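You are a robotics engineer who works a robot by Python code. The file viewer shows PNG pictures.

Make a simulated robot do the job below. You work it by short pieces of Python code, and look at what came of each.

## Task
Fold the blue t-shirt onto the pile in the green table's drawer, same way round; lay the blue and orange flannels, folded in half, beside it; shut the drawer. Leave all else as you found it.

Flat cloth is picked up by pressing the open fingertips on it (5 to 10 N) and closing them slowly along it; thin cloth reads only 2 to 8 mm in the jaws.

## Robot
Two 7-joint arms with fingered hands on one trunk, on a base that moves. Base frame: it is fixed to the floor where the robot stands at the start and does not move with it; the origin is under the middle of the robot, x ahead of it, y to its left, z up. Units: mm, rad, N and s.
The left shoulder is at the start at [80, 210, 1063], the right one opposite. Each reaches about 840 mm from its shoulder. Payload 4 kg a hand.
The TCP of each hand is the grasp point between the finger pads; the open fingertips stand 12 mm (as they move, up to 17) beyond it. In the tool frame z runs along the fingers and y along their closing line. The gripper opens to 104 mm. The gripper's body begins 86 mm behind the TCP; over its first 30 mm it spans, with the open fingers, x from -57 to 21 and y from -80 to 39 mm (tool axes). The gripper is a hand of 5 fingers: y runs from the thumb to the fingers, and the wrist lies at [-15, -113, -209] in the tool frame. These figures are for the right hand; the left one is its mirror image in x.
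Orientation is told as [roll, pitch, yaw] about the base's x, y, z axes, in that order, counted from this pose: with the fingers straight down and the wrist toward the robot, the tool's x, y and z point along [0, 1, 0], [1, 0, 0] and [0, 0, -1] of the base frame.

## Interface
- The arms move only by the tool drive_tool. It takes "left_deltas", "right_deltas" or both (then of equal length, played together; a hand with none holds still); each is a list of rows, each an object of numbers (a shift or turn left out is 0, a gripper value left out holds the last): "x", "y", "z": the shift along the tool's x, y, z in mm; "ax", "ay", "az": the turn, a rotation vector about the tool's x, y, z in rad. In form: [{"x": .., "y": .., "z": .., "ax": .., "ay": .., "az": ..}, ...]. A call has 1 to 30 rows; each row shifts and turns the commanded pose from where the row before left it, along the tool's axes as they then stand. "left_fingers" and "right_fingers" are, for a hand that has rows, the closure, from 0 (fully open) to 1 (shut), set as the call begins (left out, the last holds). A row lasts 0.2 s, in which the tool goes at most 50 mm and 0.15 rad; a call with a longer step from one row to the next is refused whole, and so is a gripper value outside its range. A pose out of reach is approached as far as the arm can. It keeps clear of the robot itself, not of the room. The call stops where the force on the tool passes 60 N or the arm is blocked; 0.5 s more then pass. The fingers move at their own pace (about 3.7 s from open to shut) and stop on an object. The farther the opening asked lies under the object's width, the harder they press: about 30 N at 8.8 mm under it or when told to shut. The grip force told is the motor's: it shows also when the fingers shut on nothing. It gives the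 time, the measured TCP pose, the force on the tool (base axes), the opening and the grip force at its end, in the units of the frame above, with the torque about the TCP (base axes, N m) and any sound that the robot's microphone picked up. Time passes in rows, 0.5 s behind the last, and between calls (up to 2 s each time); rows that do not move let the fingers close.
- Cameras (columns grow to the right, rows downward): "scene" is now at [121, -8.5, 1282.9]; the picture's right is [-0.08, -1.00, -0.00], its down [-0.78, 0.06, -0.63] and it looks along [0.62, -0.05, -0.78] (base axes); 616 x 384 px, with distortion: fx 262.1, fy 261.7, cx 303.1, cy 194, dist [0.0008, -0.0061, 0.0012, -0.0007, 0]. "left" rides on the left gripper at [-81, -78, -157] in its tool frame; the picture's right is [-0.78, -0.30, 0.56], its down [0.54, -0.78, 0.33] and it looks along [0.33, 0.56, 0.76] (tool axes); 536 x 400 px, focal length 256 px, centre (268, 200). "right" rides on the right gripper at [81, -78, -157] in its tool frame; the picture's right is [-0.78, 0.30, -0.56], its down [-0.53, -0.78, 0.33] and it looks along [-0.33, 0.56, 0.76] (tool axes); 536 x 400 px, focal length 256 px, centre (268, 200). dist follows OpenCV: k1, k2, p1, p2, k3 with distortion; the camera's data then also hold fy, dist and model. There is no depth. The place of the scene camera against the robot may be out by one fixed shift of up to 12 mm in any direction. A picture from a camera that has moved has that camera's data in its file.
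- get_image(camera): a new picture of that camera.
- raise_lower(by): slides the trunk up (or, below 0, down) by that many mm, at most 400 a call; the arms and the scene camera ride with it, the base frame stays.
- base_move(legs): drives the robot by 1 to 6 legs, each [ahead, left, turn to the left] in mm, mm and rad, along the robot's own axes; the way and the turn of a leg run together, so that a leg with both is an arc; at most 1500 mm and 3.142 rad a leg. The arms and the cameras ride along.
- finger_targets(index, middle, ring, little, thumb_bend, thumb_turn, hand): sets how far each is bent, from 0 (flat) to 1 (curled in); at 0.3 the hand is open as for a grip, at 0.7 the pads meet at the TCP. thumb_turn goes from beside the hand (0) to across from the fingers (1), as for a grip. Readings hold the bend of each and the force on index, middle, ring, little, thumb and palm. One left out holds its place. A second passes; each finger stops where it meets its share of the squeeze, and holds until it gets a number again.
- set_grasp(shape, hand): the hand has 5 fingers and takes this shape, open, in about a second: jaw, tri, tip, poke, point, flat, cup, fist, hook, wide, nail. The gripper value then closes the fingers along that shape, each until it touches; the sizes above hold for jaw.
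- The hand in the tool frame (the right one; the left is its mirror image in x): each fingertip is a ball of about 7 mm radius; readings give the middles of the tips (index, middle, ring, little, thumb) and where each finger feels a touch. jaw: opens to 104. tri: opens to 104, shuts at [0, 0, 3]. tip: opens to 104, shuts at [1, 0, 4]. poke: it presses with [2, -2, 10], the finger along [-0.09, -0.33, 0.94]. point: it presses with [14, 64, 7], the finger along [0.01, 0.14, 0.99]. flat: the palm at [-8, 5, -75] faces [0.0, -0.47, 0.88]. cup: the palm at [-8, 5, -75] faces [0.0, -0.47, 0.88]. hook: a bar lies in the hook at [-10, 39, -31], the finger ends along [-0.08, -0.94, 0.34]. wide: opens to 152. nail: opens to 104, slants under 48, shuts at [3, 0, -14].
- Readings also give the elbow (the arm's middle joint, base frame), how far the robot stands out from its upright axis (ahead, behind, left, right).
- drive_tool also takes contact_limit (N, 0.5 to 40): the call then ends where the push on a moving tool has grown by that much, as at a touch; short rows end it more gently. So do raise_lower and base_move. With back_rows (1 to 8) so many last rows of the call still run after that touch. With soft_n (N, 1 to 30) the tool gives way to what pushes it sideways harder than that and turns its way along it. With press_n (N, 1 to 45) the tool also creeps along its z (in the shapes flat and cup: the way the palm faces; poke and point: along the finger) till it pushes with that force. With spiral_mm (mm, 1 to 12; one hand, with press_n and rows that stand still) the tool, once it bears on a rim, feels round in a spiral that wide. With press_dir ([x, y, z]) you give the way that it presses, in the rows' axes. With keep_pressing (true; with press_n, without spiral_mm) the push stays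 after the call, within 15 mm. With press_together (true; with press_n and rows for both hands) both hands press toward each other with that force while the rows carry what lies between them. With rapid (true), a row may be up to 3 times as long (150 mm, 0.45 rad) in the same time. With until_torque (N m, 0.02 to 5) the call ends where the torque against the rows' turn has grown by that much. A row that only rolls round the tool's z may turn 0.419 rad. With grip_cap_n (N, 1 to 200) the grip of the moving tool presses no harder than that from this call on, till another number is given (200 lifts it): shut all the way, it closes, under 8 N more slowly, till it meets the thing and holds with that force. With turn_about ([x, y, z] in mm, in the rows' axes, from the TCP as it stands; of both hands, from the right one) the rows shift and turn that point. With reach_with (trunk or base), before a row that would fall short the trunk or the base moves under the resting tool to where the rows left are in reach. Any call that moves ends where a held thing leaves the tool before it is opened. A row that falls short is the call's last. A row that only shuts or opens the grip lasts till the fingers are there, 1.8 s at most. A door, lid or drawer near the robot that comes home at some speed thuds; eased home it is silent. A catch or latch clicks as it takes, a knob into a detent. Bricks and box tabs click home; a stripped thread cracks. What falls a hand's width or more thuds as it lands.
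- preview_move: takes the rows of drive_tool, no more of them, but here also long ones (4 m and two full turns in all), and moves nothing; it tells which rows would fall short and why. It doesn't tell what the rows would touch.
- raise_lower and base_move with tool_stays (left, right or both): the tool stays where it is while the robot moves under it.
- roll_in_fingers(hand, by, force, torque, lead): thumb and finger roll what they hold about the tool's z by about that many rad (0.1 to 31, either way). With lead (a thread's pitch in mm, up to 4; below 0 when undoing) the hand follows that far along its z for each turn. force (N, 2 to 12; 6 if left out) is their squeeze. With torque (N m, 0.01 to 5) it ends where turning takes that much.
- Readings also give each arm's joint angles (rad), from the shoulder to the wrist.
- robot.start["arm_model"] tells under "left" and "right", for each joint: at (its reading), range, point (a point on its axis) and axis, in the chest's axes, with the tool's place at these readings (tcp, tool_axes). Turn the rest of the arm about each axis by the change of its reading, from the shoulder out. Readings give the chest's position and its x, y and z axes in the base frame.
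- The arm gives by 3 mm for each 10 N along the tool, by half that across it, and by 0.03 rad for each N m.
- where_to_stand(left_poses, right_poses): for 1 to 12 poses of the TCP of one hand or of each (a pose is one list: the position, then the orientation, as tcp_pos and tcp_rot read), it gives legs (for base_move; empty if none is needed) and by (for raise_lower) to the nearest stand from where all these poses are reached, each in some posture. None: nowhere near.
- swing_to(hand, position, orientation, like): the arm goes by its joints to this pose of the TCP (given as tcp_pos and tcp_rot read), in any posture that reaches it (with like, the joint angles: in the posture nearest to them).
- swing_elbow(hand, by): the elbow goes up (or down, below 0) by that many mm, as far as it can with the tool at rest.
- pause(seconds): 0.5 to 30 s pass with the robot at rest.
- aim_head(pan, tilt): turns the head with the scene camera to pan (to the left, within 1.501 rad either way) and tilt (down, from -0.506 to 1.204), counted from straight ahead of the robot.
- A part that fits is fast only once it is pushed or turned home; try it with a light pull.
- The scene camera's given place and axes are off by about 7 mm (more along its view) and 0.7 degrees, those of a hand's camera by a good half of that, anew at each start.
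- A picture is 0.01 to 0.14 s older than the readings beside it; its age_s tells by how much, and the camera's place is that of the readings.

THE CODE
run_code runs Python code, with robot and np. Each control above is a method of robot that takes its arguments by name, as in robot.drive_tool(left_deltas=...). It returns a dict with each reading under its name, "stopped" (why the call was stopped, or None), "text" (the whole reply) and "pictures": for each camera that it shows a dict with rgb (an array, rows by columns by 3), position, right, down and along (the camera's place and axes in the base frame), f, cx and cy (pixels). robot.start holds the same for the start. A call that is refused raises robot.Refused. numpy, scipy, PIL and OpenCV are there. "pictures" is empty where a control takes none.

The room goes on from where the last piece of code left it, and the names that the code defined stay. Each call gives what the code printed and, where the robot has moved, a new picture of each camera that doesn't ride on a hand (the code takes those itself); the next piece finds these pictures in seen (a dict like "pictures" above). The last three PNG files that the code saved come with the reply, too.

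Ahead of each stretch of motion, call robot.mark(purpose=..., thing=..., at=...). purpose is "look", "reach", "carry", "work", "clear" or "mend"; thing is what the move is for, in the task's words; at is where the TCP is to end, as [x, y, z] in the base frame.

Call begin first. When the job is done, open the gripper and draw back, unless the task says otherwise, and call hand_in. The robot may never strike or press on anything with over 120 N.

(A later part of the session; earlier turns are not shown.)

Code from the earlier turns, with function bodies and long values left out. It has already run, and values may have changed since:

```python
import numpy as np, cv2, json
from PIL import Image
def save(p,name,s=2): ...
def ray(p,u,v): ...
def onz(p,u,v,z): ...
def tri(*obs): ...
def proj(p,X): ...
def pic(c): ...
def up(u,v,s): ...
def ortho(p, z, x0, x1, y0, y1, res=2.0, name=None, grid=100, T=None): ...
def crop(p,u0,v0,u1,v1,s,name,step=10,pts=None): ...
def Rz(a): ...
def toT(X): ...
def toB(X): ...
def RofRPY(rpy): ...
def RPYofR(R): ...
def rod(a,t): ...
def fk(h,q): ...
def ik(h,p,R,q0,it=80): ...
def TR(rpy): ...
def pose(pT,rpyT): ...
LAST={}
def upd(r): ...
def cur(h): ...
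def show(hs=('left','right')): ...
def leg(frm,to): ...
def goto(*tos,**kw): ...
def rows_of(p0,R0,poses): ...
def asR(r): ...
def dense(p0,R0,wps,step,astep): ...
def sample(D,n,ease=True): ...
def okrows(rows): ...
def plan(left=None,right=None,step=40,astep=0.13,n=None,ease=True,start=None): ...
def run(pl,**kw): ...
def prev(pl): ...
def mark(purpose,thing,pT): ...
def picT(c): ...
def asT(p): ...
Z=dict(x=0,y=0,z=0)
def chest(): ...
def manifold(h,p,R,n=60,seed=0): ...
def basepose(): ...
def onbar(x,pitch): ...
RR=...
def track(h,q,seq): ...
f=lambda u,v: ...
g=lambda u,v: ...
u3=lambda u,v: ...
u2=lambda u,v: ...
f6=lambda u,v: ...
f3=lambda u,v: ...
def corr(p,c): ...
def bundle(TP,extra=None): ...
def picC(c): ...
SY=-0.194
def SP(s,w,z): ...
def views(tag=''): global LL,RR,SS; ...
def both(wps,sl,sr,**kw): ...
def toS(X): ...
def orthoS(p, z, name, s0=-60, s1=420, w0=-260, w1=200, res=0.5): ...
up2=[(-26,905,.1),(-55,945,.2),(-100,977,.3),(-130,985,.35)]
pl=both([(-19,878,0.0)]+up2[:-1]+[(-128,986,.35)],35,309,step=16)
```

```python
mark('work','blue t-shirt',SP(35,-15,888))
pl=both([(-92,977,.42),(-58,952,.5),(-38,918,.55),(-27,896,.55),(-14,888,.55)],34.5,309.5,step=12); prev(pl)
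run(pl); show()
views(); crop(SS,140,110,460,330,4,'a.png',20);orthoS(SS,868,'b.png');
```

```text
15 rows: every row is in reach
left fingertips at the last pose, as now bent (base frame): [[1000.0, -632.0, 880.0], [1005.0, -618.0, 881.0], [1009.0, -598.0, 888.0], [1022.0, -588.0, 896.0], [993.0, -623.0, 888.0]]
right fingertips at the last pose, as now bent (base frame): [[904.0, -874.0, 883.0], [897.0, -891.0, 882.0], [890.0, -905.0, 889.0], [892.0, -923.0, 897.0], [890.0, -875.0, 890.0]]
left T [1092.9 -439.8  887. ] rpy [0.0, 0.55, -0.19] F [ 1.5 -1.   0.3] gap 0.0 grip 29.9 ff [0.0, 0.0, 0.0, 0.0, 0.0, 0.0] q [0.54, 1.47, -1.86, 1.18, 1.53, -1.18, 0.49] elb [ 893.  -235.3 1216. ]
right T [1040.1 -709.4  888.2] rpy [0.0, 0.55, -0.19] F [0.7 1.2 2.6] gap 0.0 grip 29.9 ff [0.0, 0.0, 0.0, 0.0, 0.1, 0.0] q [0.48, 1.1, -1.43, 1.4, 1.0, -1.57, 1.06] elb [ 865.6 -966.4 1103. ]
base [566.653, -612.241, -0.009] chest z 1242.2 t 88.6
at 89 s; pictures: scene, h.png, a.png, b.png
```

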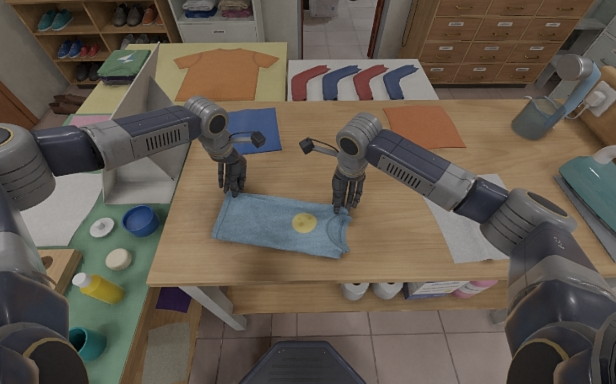

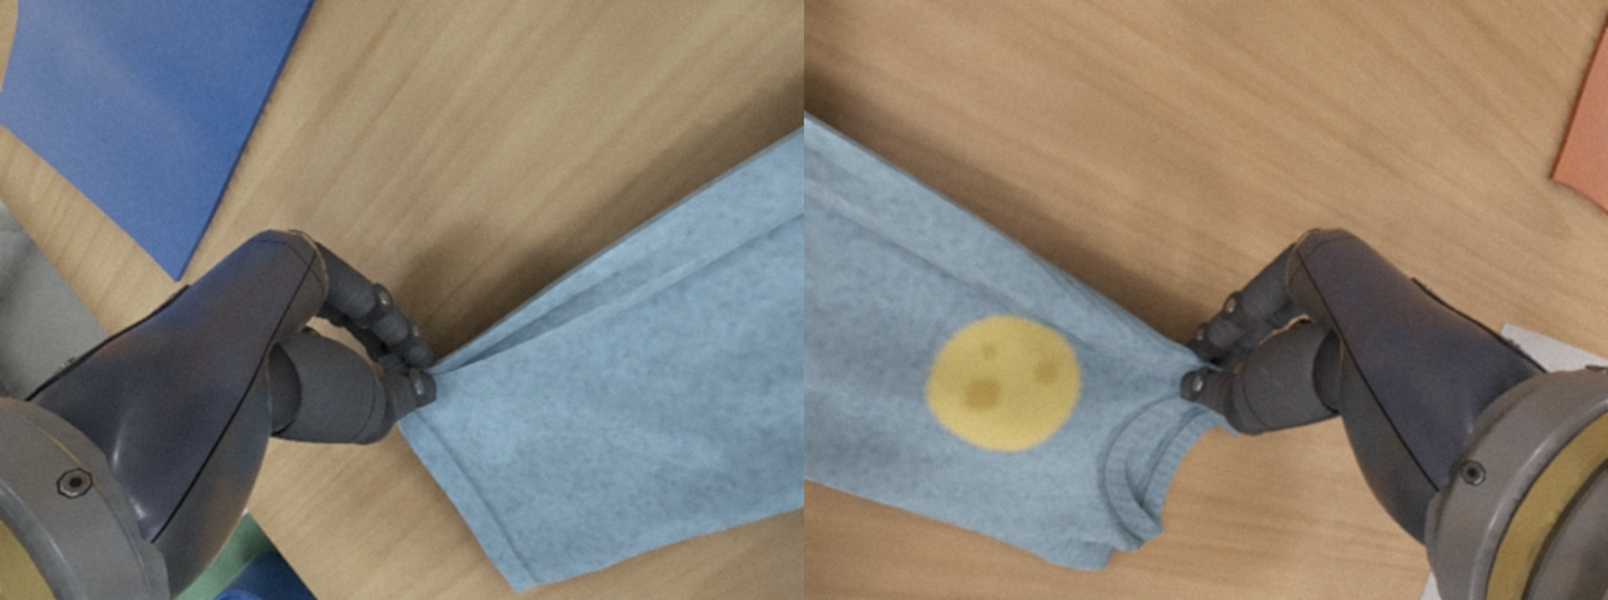

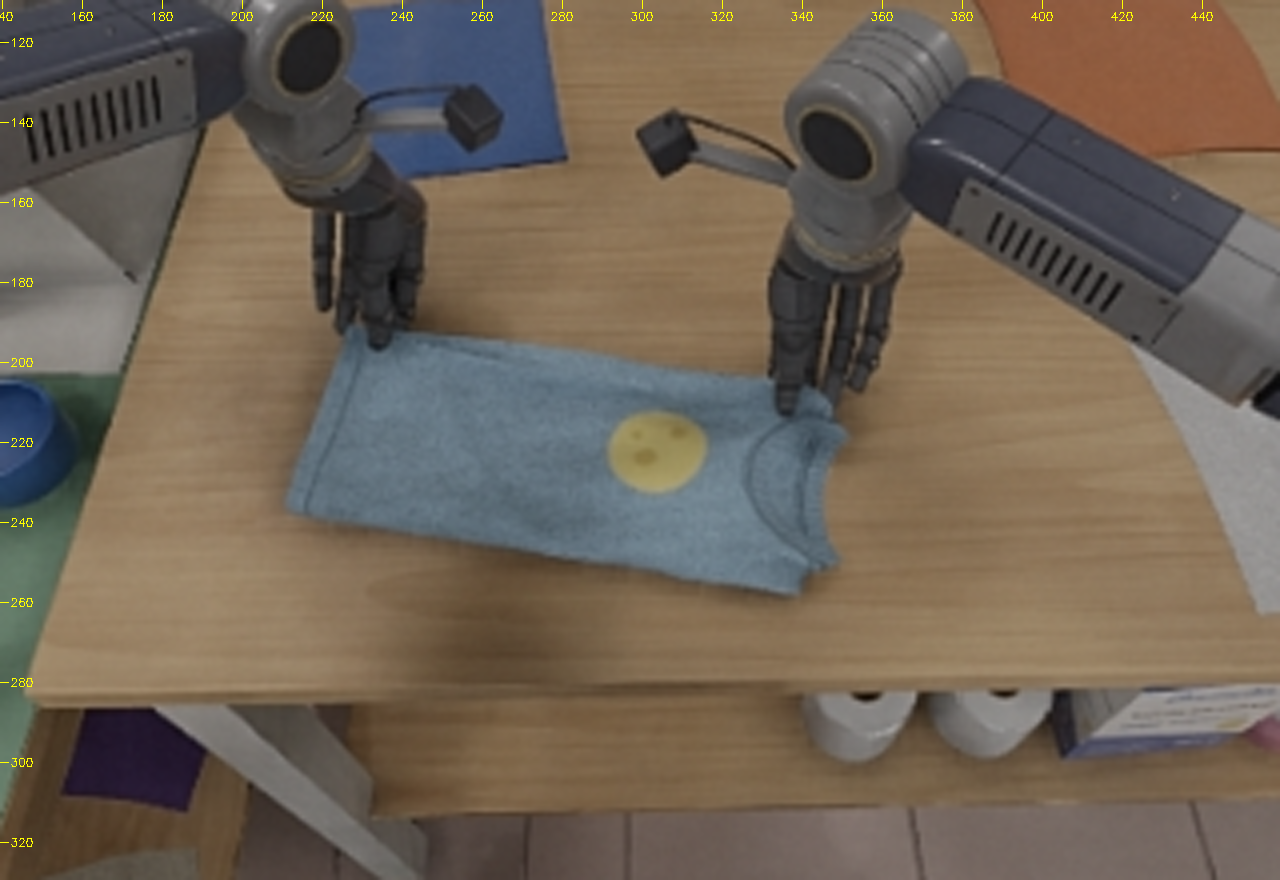

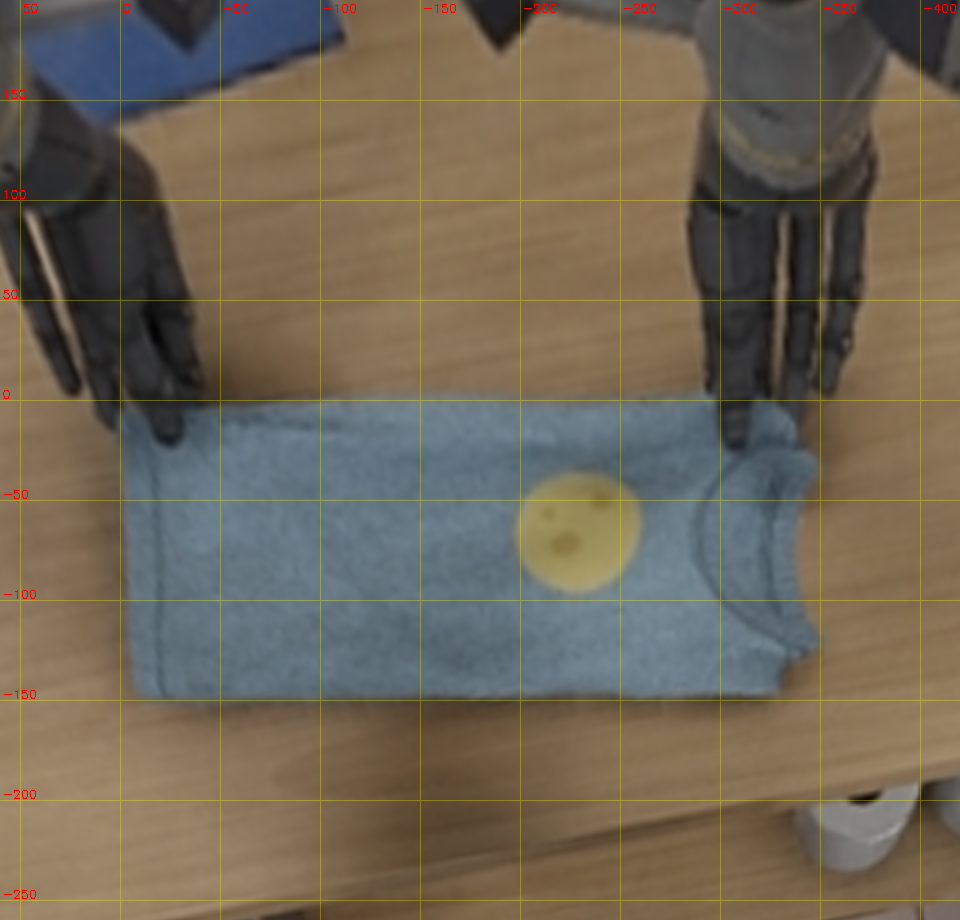

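```python
mark('clear','blue t-shirt',SP(35,8,930))
upd(robot.drive_tool(left_deltas=[Z],right_deltas=[Z],left_fingers=0.75,right_fingers=0.75))
H2=np.pi/2
def OR(yaw,pitch=0): return RofRPY([0,pitch,yaw])
wl=[(SP(34.5,3,904),OR(SY,.52)),(SP(40,6,935),OR(SY-.1,.35)),(SP(95,-70,955),OR(SY-.9,0.05)),(SP(168,-125,930),OR(SY-H2))]
wr=[(SP(309.5,3,904),OR(SY,.52)),(SP(305,6,935),OR(SY+.1,.35)),(SP(255,-10,955),OR(SY+.9,0.05)),(SP(180,-25,930),OR(SY+H2))]
pl=plan(left=wl,right=wr,step=22,astep=.125); prev(pl)
c,Rc=chest()
for h,w in (('left',wl),('right',wr)):
    q=LAST[h+'_joint angles']
    for p,R in w:
        q,e,a,el=ik(h,Rc.T@(p-c),Rc.T@R,q); print(h,np.round(q,2).tolist(),round(e,1),el+c)
```

```text
16 rows: every row is in reach
left fingertips at the last pose, as now bent (base frame): [[835.0, -725.0, 926.0], [851.0, -731.0, 926.0], [866.0, -737.0, 929.0], [880.0, -745.0, 942.0], [855.0, -689.0, 927.0]]
right fingertips at the last pose, as now bent (base frame): [[939.0, -735.0, 927.0], [955.0, -741.0, 927.0], [970.0, -747.0, 930.0], [986.0, -750.0, 943.0], [930.0, -775.0, 928.0]]
left [0.51, 1.49, -1.83, 1.14, 1.54, -1.19, 0.47] 0.0 [ 895.9 -236.7 1222.9]
left [0.62, 1.55, -1.81, 1.35, 1.46, -1.07, 0.5] 0.1 [ 877.4 -210.4 1242. ]
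left [0.92, 1.47, -1.76, 1.75, 1.62, -0.83, -0.32] 0.0 [ 809.8 -150.7 1216.8]
left [0.78, 1.34, -1.75, 1.7, 1.84, -1.01, -0.98] 0.1 [ 839.6 -181.4 1176.6]
right [0.47, 1.14, -1.4, 1.37, 1.01, -1.57, 1.03] 0.0 [ 877.8 -960.6 1114.6]
right [0.51, 1.18, -1.42, 1.54, 0.92, -1.55, 1.05] 0.0 [ 876.3 -973.1 1126.8]
right [0.62, 1.17, -1.5, 1.72, 0.98, -1.13, 0.37] 0.1 [ 857.4 -998.3 1126.3]
right [0.4, 1.19, -1.48, 1.38, 1.48, -1.0, -0.51] 0.0 [ 893.2 -947.2 1130.6]
at 90 s; pictures: scene
```

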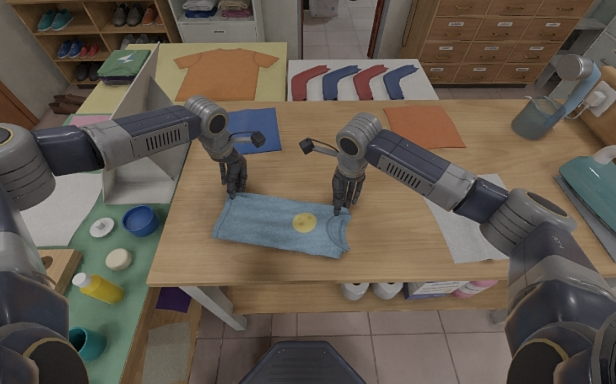

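```python
mark('reach','blue t-shirt',SP(175,-125,880))
run(pl,left_fingers=0.48,right_fingers=0.48); show()
views(); crop(SS,140,110,460,330,4,'a.png',20)
a=orthoS(SS,868,None,-30,390,-200,50,0.6);b=orthoS(LL,868,None,-30,390,-200,50,0.6);c_=orthoS(RR,868,None,-30,390,-200,50,0.6)
Image.fromarray(np.vstack([a,b,c_])).save('b.png')
```

```text
left T [ 958.8 -549.8  930. ] rpy [-0.0, 0.0, -1.76] F [-0.1  1.4 -0.2] gap 52.8 grip 0.0 ff [0.0, 0.0, 0.0, 0.1, 0.0, 0.0] q [0.78, 1.3, -1.71, 1.7, 1.8, -1.06, -0.97] elb [ 837.5 -186.2 1164. ]
right T [1054.3 -579.7  930.4] rpy [-0.0, 0.0, 1.38] F [-0.8 -0.1  0.7] gap 53.0 grip 0.0 ff [0.1, 0.0, 0.1, 0.0, 0.1, 0.0] q [0.39, 1.15, -1.44, 1.39, 1.42, -1.03, -0.5] elb [ 884.6 -947.8 1119.1]
base [566.287, -611.9, -0.009] chest z 1242.6 t 93.6
at 94 s; pictures: scene, h.png, a.png, b.png
```

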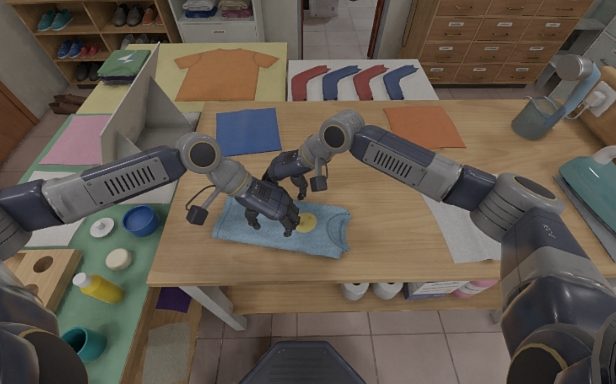

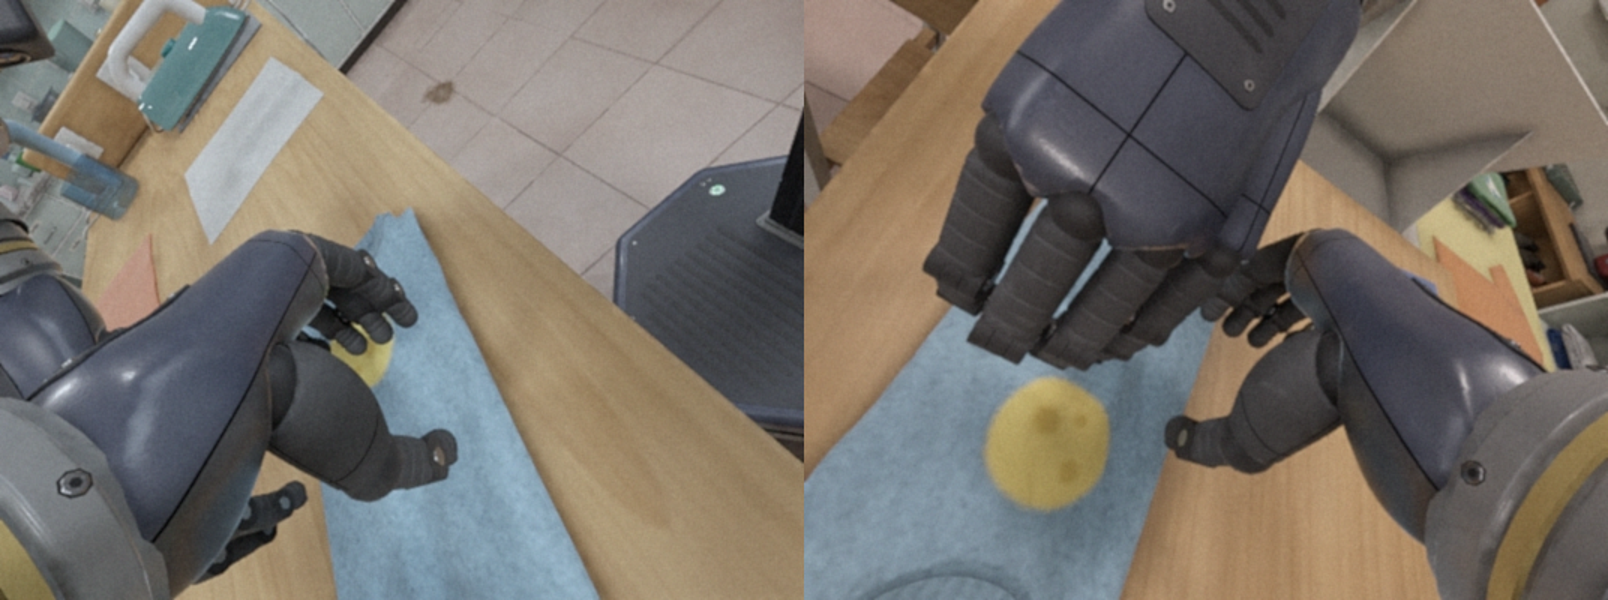

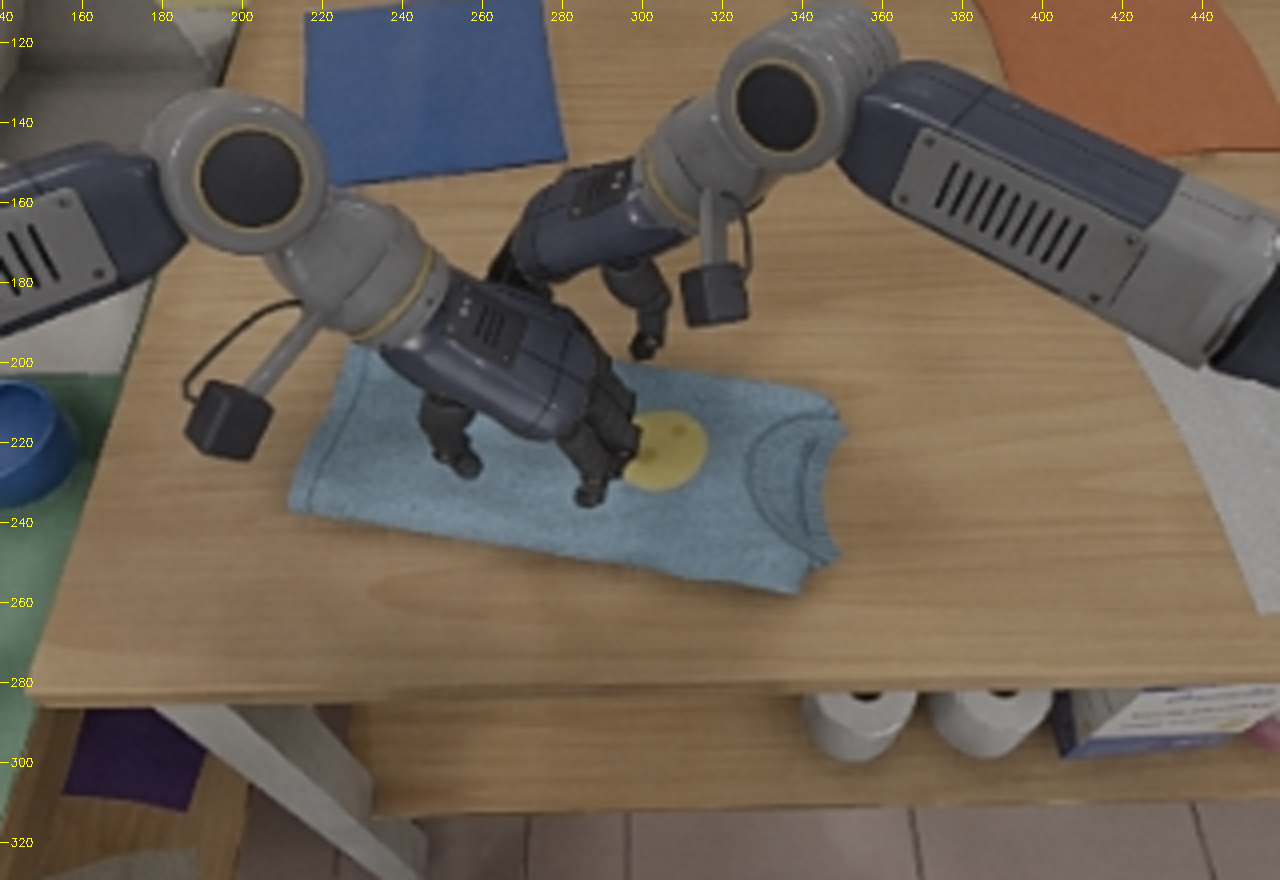

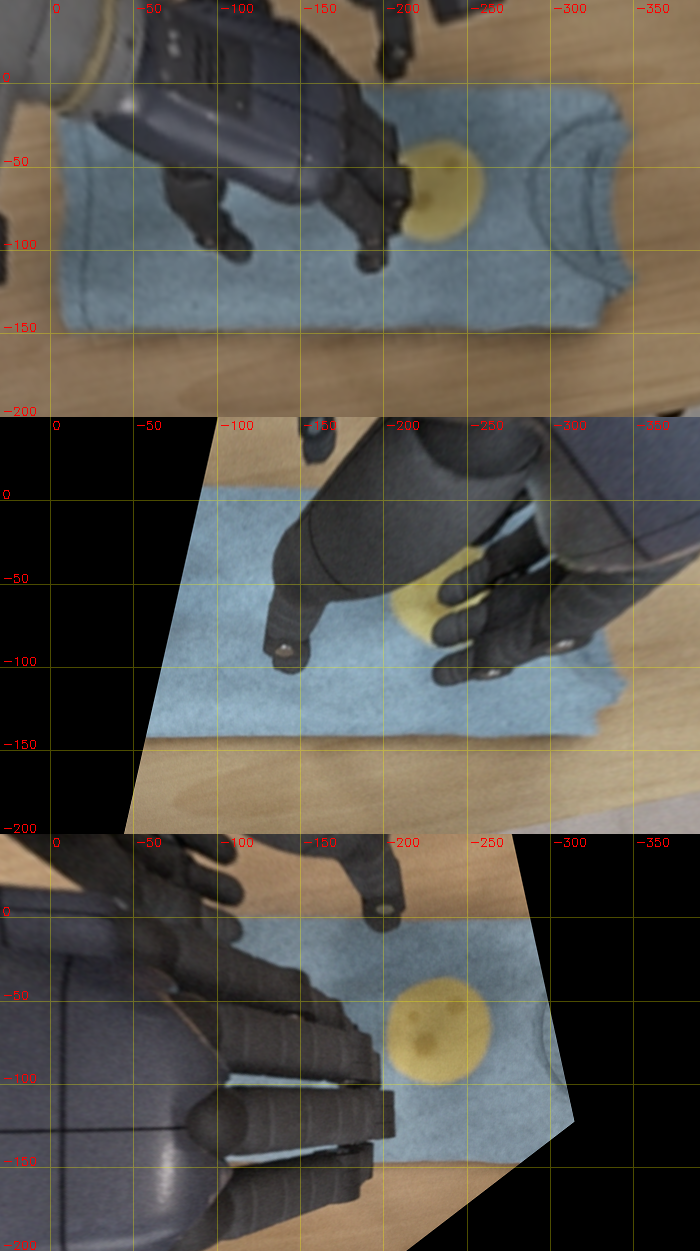

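```python
run(plan(left=[(SP(174,-123,893),OR(SY-H2))],right=[(SP(174,-24,893),OR(SY+H2))],step=16))
rows=[dict(z=7),dict(z=3)]+[Z]*5
upd(robot.drive_tool(left_deltas=rows,right_deltas=rows,press_n=8)); show()
rows=[Z]*11
upd(robot.drive_tool(left_deltas=rows,right_deltas=rows,left_fingers=1,right_fingers=1,press_n=8)); show(); print(LAST['left_fingertips'],LAST['right_fingertips'])
print(toS(cur('left')[0]),toS(cur('right')[0]))
views(); crop(SS,190,130,390,290,6,'a.png',20)
```

```text
left T [ 960.  -555.4  874.4] rpy [0.0, -0.0, -1.76] F [-0.5  1.   7. ] gap 53.8 grip 0.0 ff [0.0, 0.0, 0.1, 0.0, 0.1, 0.1] q [0.77, 1.19, -1.8, 1.61, 1.73, -0.98, -1.05] elb [ 834.4 -196.9 1134. ]
right T [1057.5 -574.6  874.8] rpy [-0.0, -0.0, 1.37] F [0.  1.  9.7] gap 54.4 grip 0.1 ff [0.0, 0.0, 0.0, 0.0, 0.1, 0.1] q [0.36, 1.05, -1.47, 1.29, 1.38, -0.95, -0.59] elb [ 874.3 -935.4 1090. ]
base [564.579, -612.001, -0.009] chest z 1241.9 t 97.2
left T [ 960.1 -556.   874.8] rpy [0.01, -0.0, -1.77] F [ 0.9 -1.5  8. ] gap 0.0 grip 29.7 ff [0.0, 0.0, 0.0, 0.1, 0.0, 0.0] q [0.77, 1.19, -1.79, 1.62, 1.72, -0.98, -1.04] elb [ 834.4 -196.9 1133. ]
right T [1057.4 -573.8  875.6] rpy [-0.0, -0.0, 1.37] F [-1.   2.3  8.8] gap 0.0 grip 30.5 ff [0.1, 0.0, 0.0, 0.0, 0.1, 0.0] q [0.36, 1.05, -1.46, 1.29, 1.38, -0.95, -0.59] elb [ 875.3 -935.2 1090. ]
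base [564.515, -612.215, -0.009] chest z 1241.9 t 102.2
[[-6.3, 2.8, 4.3], [6.7, 3.8, 4.5], [27.6, 0.9, 1.2], [42.5, 1.6, -12.2], [-0.3, -12.8, 2.9]] [[7.2, 2.3, 4.4], [-14.5, 4.9, 4.1], [-27.3, 0.5, 1.3], [-43.0, 1.4, -11.9], [-1.6, -13.2, 2.1]]
[ 174.4 -122.6  874.8] [173.1 -23.7 875.6]
at 103 s; pictures: scene, h.png, a.png
```

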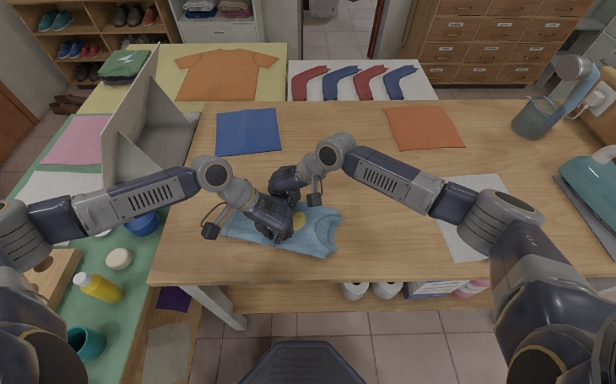

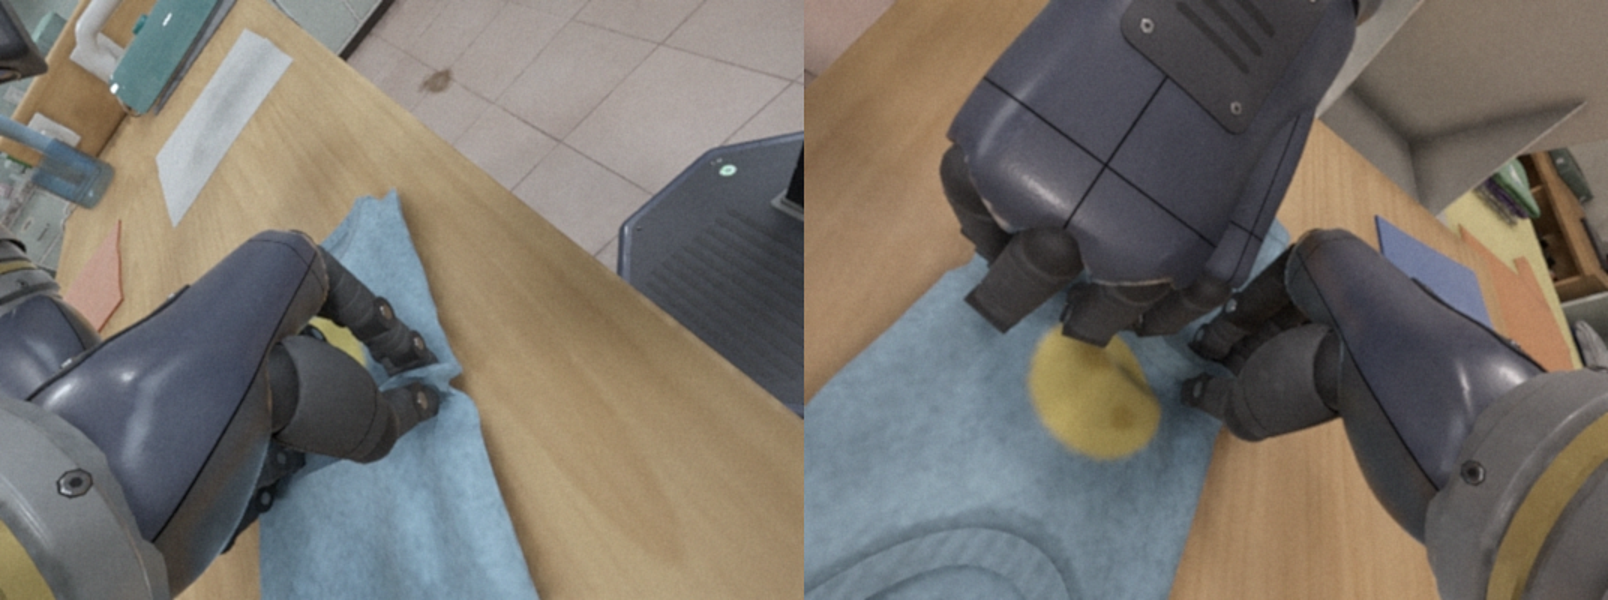

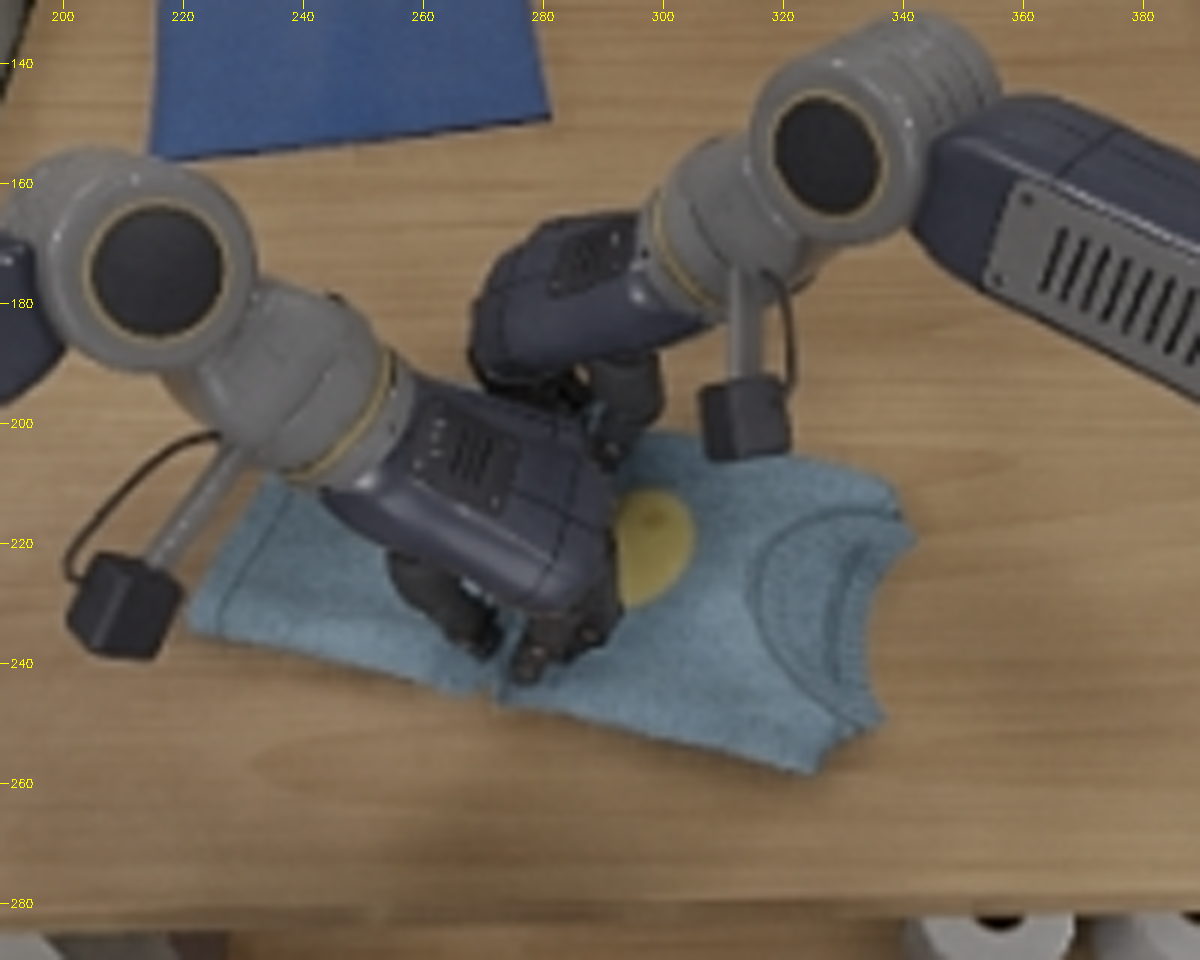

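```python
def pair(c,yaw=0,tilt=0,d=100):
    # c: centre between the TCPs ; tilt>0: fingers lean toward -Y (the collar)
    v=np.array([np.cos(yaw),np.sin(yaw),0]);c=np.array(c,float)
    return (c-v*d/2,OR(yaw-H2,-tilt)),(c+v*d/2,OR(yaw+H2,tilt))
def pplan(ws,**kw):
    P=[pair(*w) for w in ws]; return plan(left=[p[0] for p in P],right=[p[1] for p in P],**kw)
c0=(cur('left')[0]+cur('right')[0])/2
mark('carry','blue t-shirt',c0+[0,0,180])
pl=pplan([(c0+[0,0,20],SY),(c0+[0,0,140],SY),(c0+[0,0,182],SY*.6)],step=16); prev(pl)
run(pl); show()
views(); crop(SS,190,110,390,290,6,'a.png',20)
```

```text
13 rows: every row is in reach
left fingertips at the last pose, as now bent (base frame): [[839.0, -719.0, 1049.0], [852.0, -724.0, 1049.0], [873.0, -727.0, 1052.0], [888.0, -732.0, 1065.0], [851.0, -705.0, 1050.0]]
right fingertips at the last pose, as now bent (base frame): [[937.0, -744.0, 1050.0], [957.0, -749.0, 1050.0], [968.0, -756.0, 1053.0], [984.0, -760.0, 1066.0], [940.0, -761.0, 1051.0]]
left T [ 960.2 -558.7 1053.1] rpy [-0.0, -0.0, -1.69] F [ 2.  -0.2 -0.7] gap 0.0 grip 30.2 ff [0.0, 0.0, 0.0, 0.0, 0.1, 0.0] q [0.77, 1.53, -1.46, 1.78, 1.97, -1.19, -0.72] elb [ 848.2 -183.3 1227. ]
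right T [1059.3 -571.4 1054.3] rpy [0.01, 0.0, 1.46] F [-1.1  1.4 -0.3] gap 0.0 grip 30.1 ff [0.1, 0.0, 0.0, 0.0, 0.0, 0.0] q [0.31, 1.38, -1.24, 1.36, 1.6, -1.28, -0.49] elb [ 912.7 -934.6 1177. ]
base [566.386, -611.882, -0.009] chest z 1241.9 t 106.1
at 107 s; pictures: scene, h.png, a.png
```

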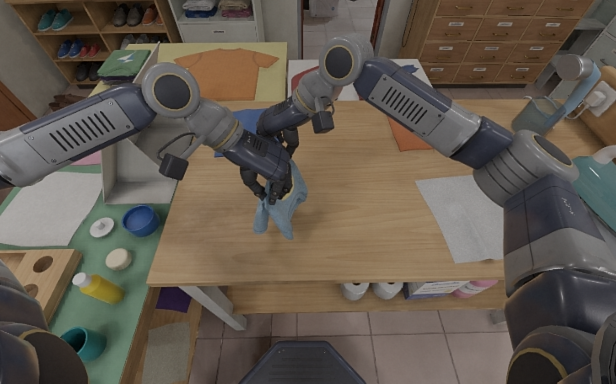

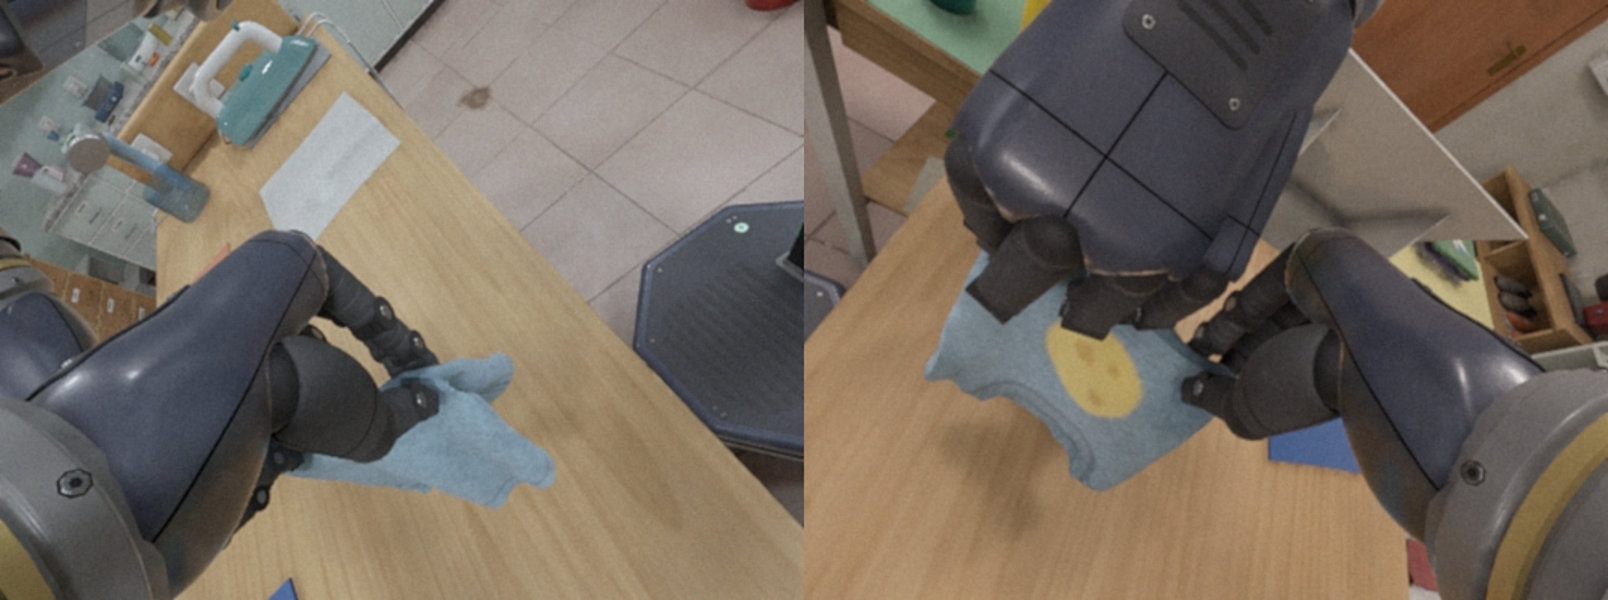

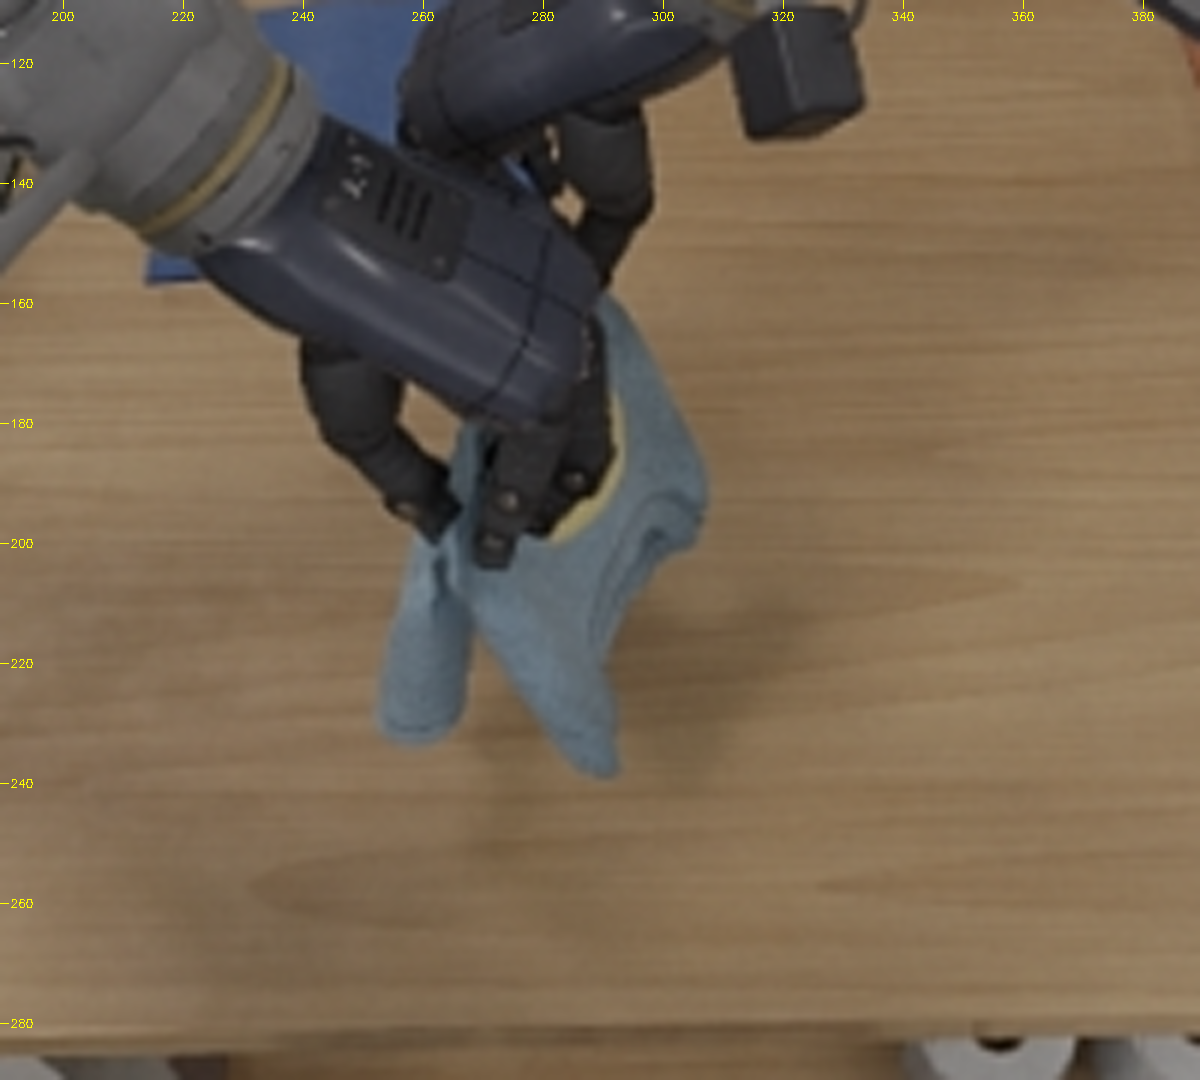

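```python
lay=[([446,-125,900],0,0.1),([446,-60,860],0,0.35),([446,0,800],0,.5),([446,35,765],0,.55),([446,60,790],0,.5)]
for b in ([20,-30,1242],[20,-30,1170],[20,-70,1170]):
    print(b)
    for i,h in enumerate(('left','right')):
        q=LAST[h+'_joint angles'];out=[]
        for w in lay:
            p,R=pair(*w)[i]; q,e,a,el=ik(h,p-b,R,q); out.append((round(e),round(q[3],2),round(q[5],2)))
        print('  ',h,[tuple(map(float,o)) for o in out],el+b)
mark('carry','blue t-shirt',[446,-100,900])
goto((260,-612,0),(20,-480,0),(20,-50,0)); show()
upd(robot.aim_head(pan=0.0,tilt=1.1))
views(); crop(SS,170,80,450,330,4,'a.png',20)
```

```text
[20, -30, 1242]
   left [(0.0, 1.61, -0.64), (0.0, 1.6, -0.62), (0.0, 1.35, -0.89), (0.0, 1.16, -1.05), (0.0, 1.28, -1.04)] [ 161.6  385.6 1030.6]
   right [(0.0, 1.41, -1.27), (0.0, 1.26, -1.23), (0.0, 0.92, -1.18), (0.0, 0.64, -1.13), (0.0, 0.67, -1.14)] [ 364.3 -187.7 1112.6]
[20, -30, 1170]
   left [(0.0, 1.7, -0.74), (0.0, 1.75, -0.67), (0.0, 1.57, -0.88), (0.0, 1.42, -1.02), (0.0, 1.51, -1.03)] [158.  409.3 983.1]
   right [(0.0, 1.48, -1.38), (0.0, 1.35, -1.35), (0.0, 1.07, -1.3), (0.0, 0.85, -1.26), (0.0, 0.85, -1.27)] [ 381.2 -206.4 1075. ]
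[20, -70, 1170]
   left [(0.0, 1.77, -0.77), (0.0, 1.77, -0.77), (0.0, 1.56, -0.99), (0.0, 1.39, -1.13), (0.0, 1.47, -1.14)] [142.3 376.3 987.4]
   right [(0.0, 1.46, -1.33), (0.0, 1.28, -1.33), (0.0, 0.95, -1.29), (0.0, 0.68, -1.25), (0.0, 0.67, -1.25)] [ 374.5 -201.9 1080.8]
left T [ 416.4    2.3 1053.5] rpy [-0.01, -0.0, -1.68] F [ 0.8  0.2 -0.1] gap 0.0 grip 30.5 ff [0.1, 0.0, 0.0, 0.0, 0.0, 0.0] q [0.77, 1.53, -1.46, 1.79, 1.97, -1.19, -0.72] elb [ 299.7  376.3 1227. ]
right T [ 515.7   -9.3 1053.9] rpy [0.01, 0.0, 1.47] F [-1.2  1.4  0.9] gap 0.0 grip 30.0 ff [0.0, 0.0, 0.1, 0.0, 0.1, 0.0] q [0.31, 1.38, -1.24, 1.36, 1.6, -1.27, -0.49] elb [ 373.3 -374.4 1177. ]
base [23.513, -56.252, 0.004] chest z 1241.9 t 113.0
at 115 s; pictures: scene, h.png, a.png
```

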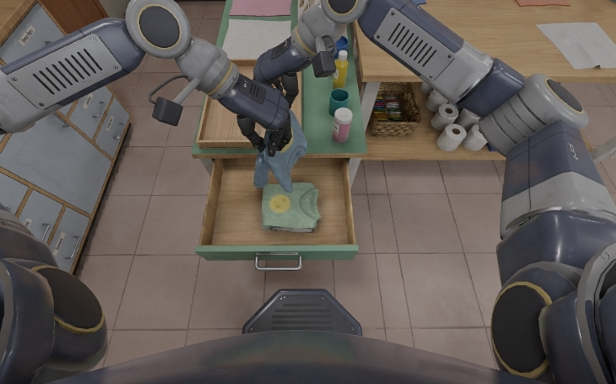

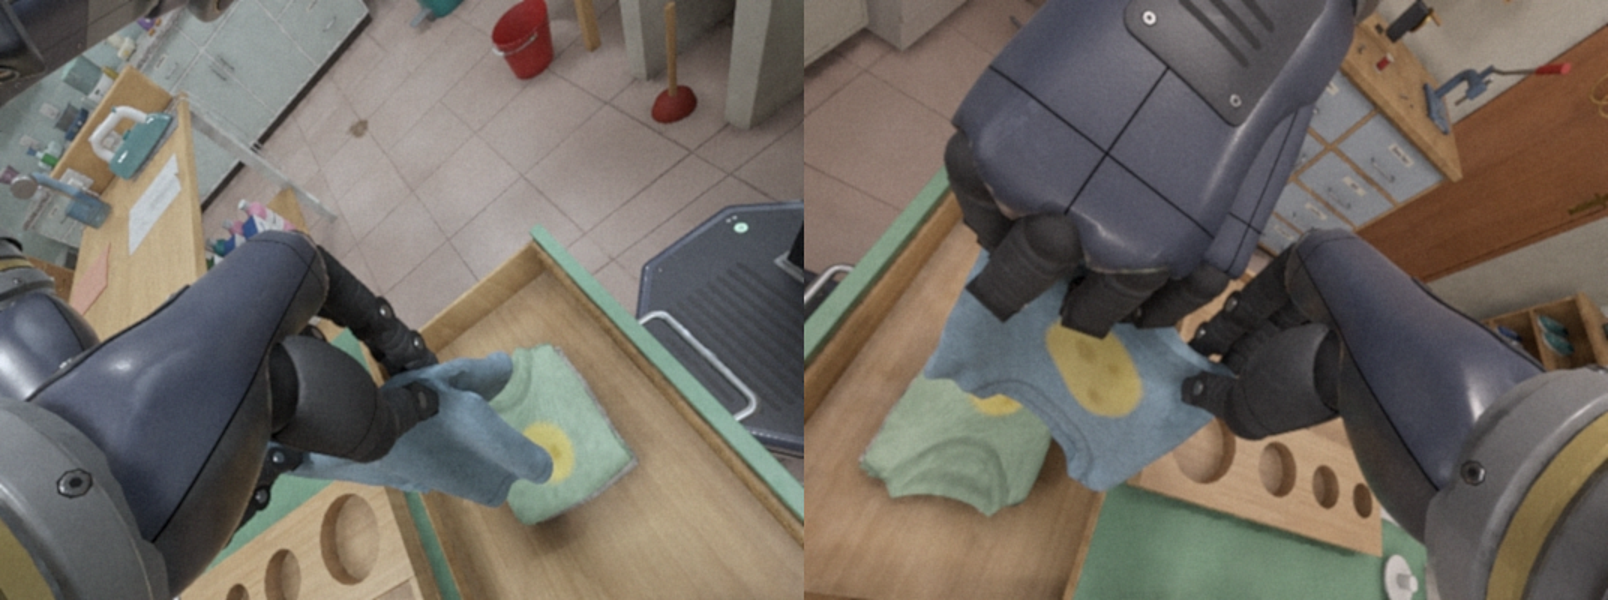

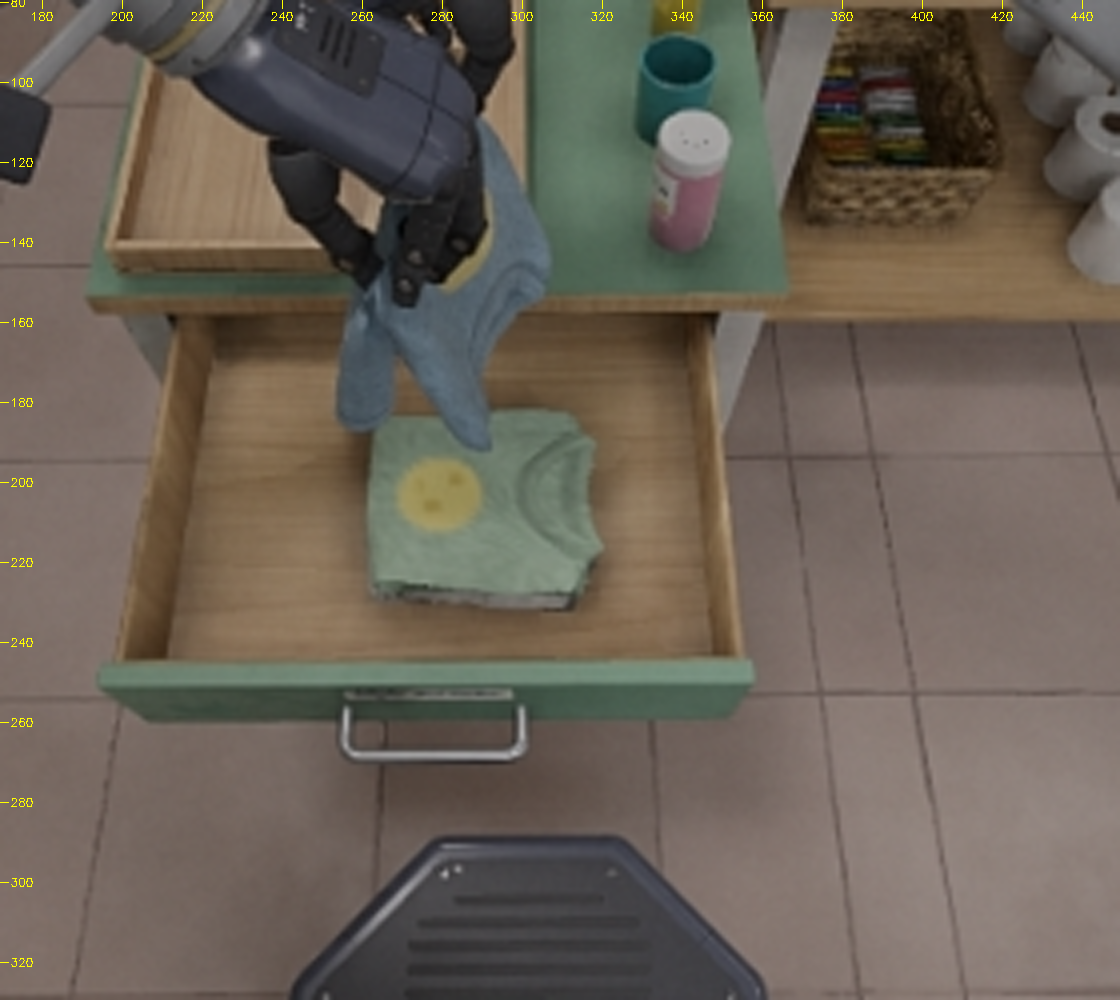

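```python
S9,L9,R9=SS,LL,RR
crop(LL,300,140,536,380,4,'a.png',20);crop(RR,0,150,260,380,4,'b.png',20);crop(SS,240,120,340,245,8,'c.png',10)
```

```text
at 115 s; pictures: a.png, b.png, c.png
```

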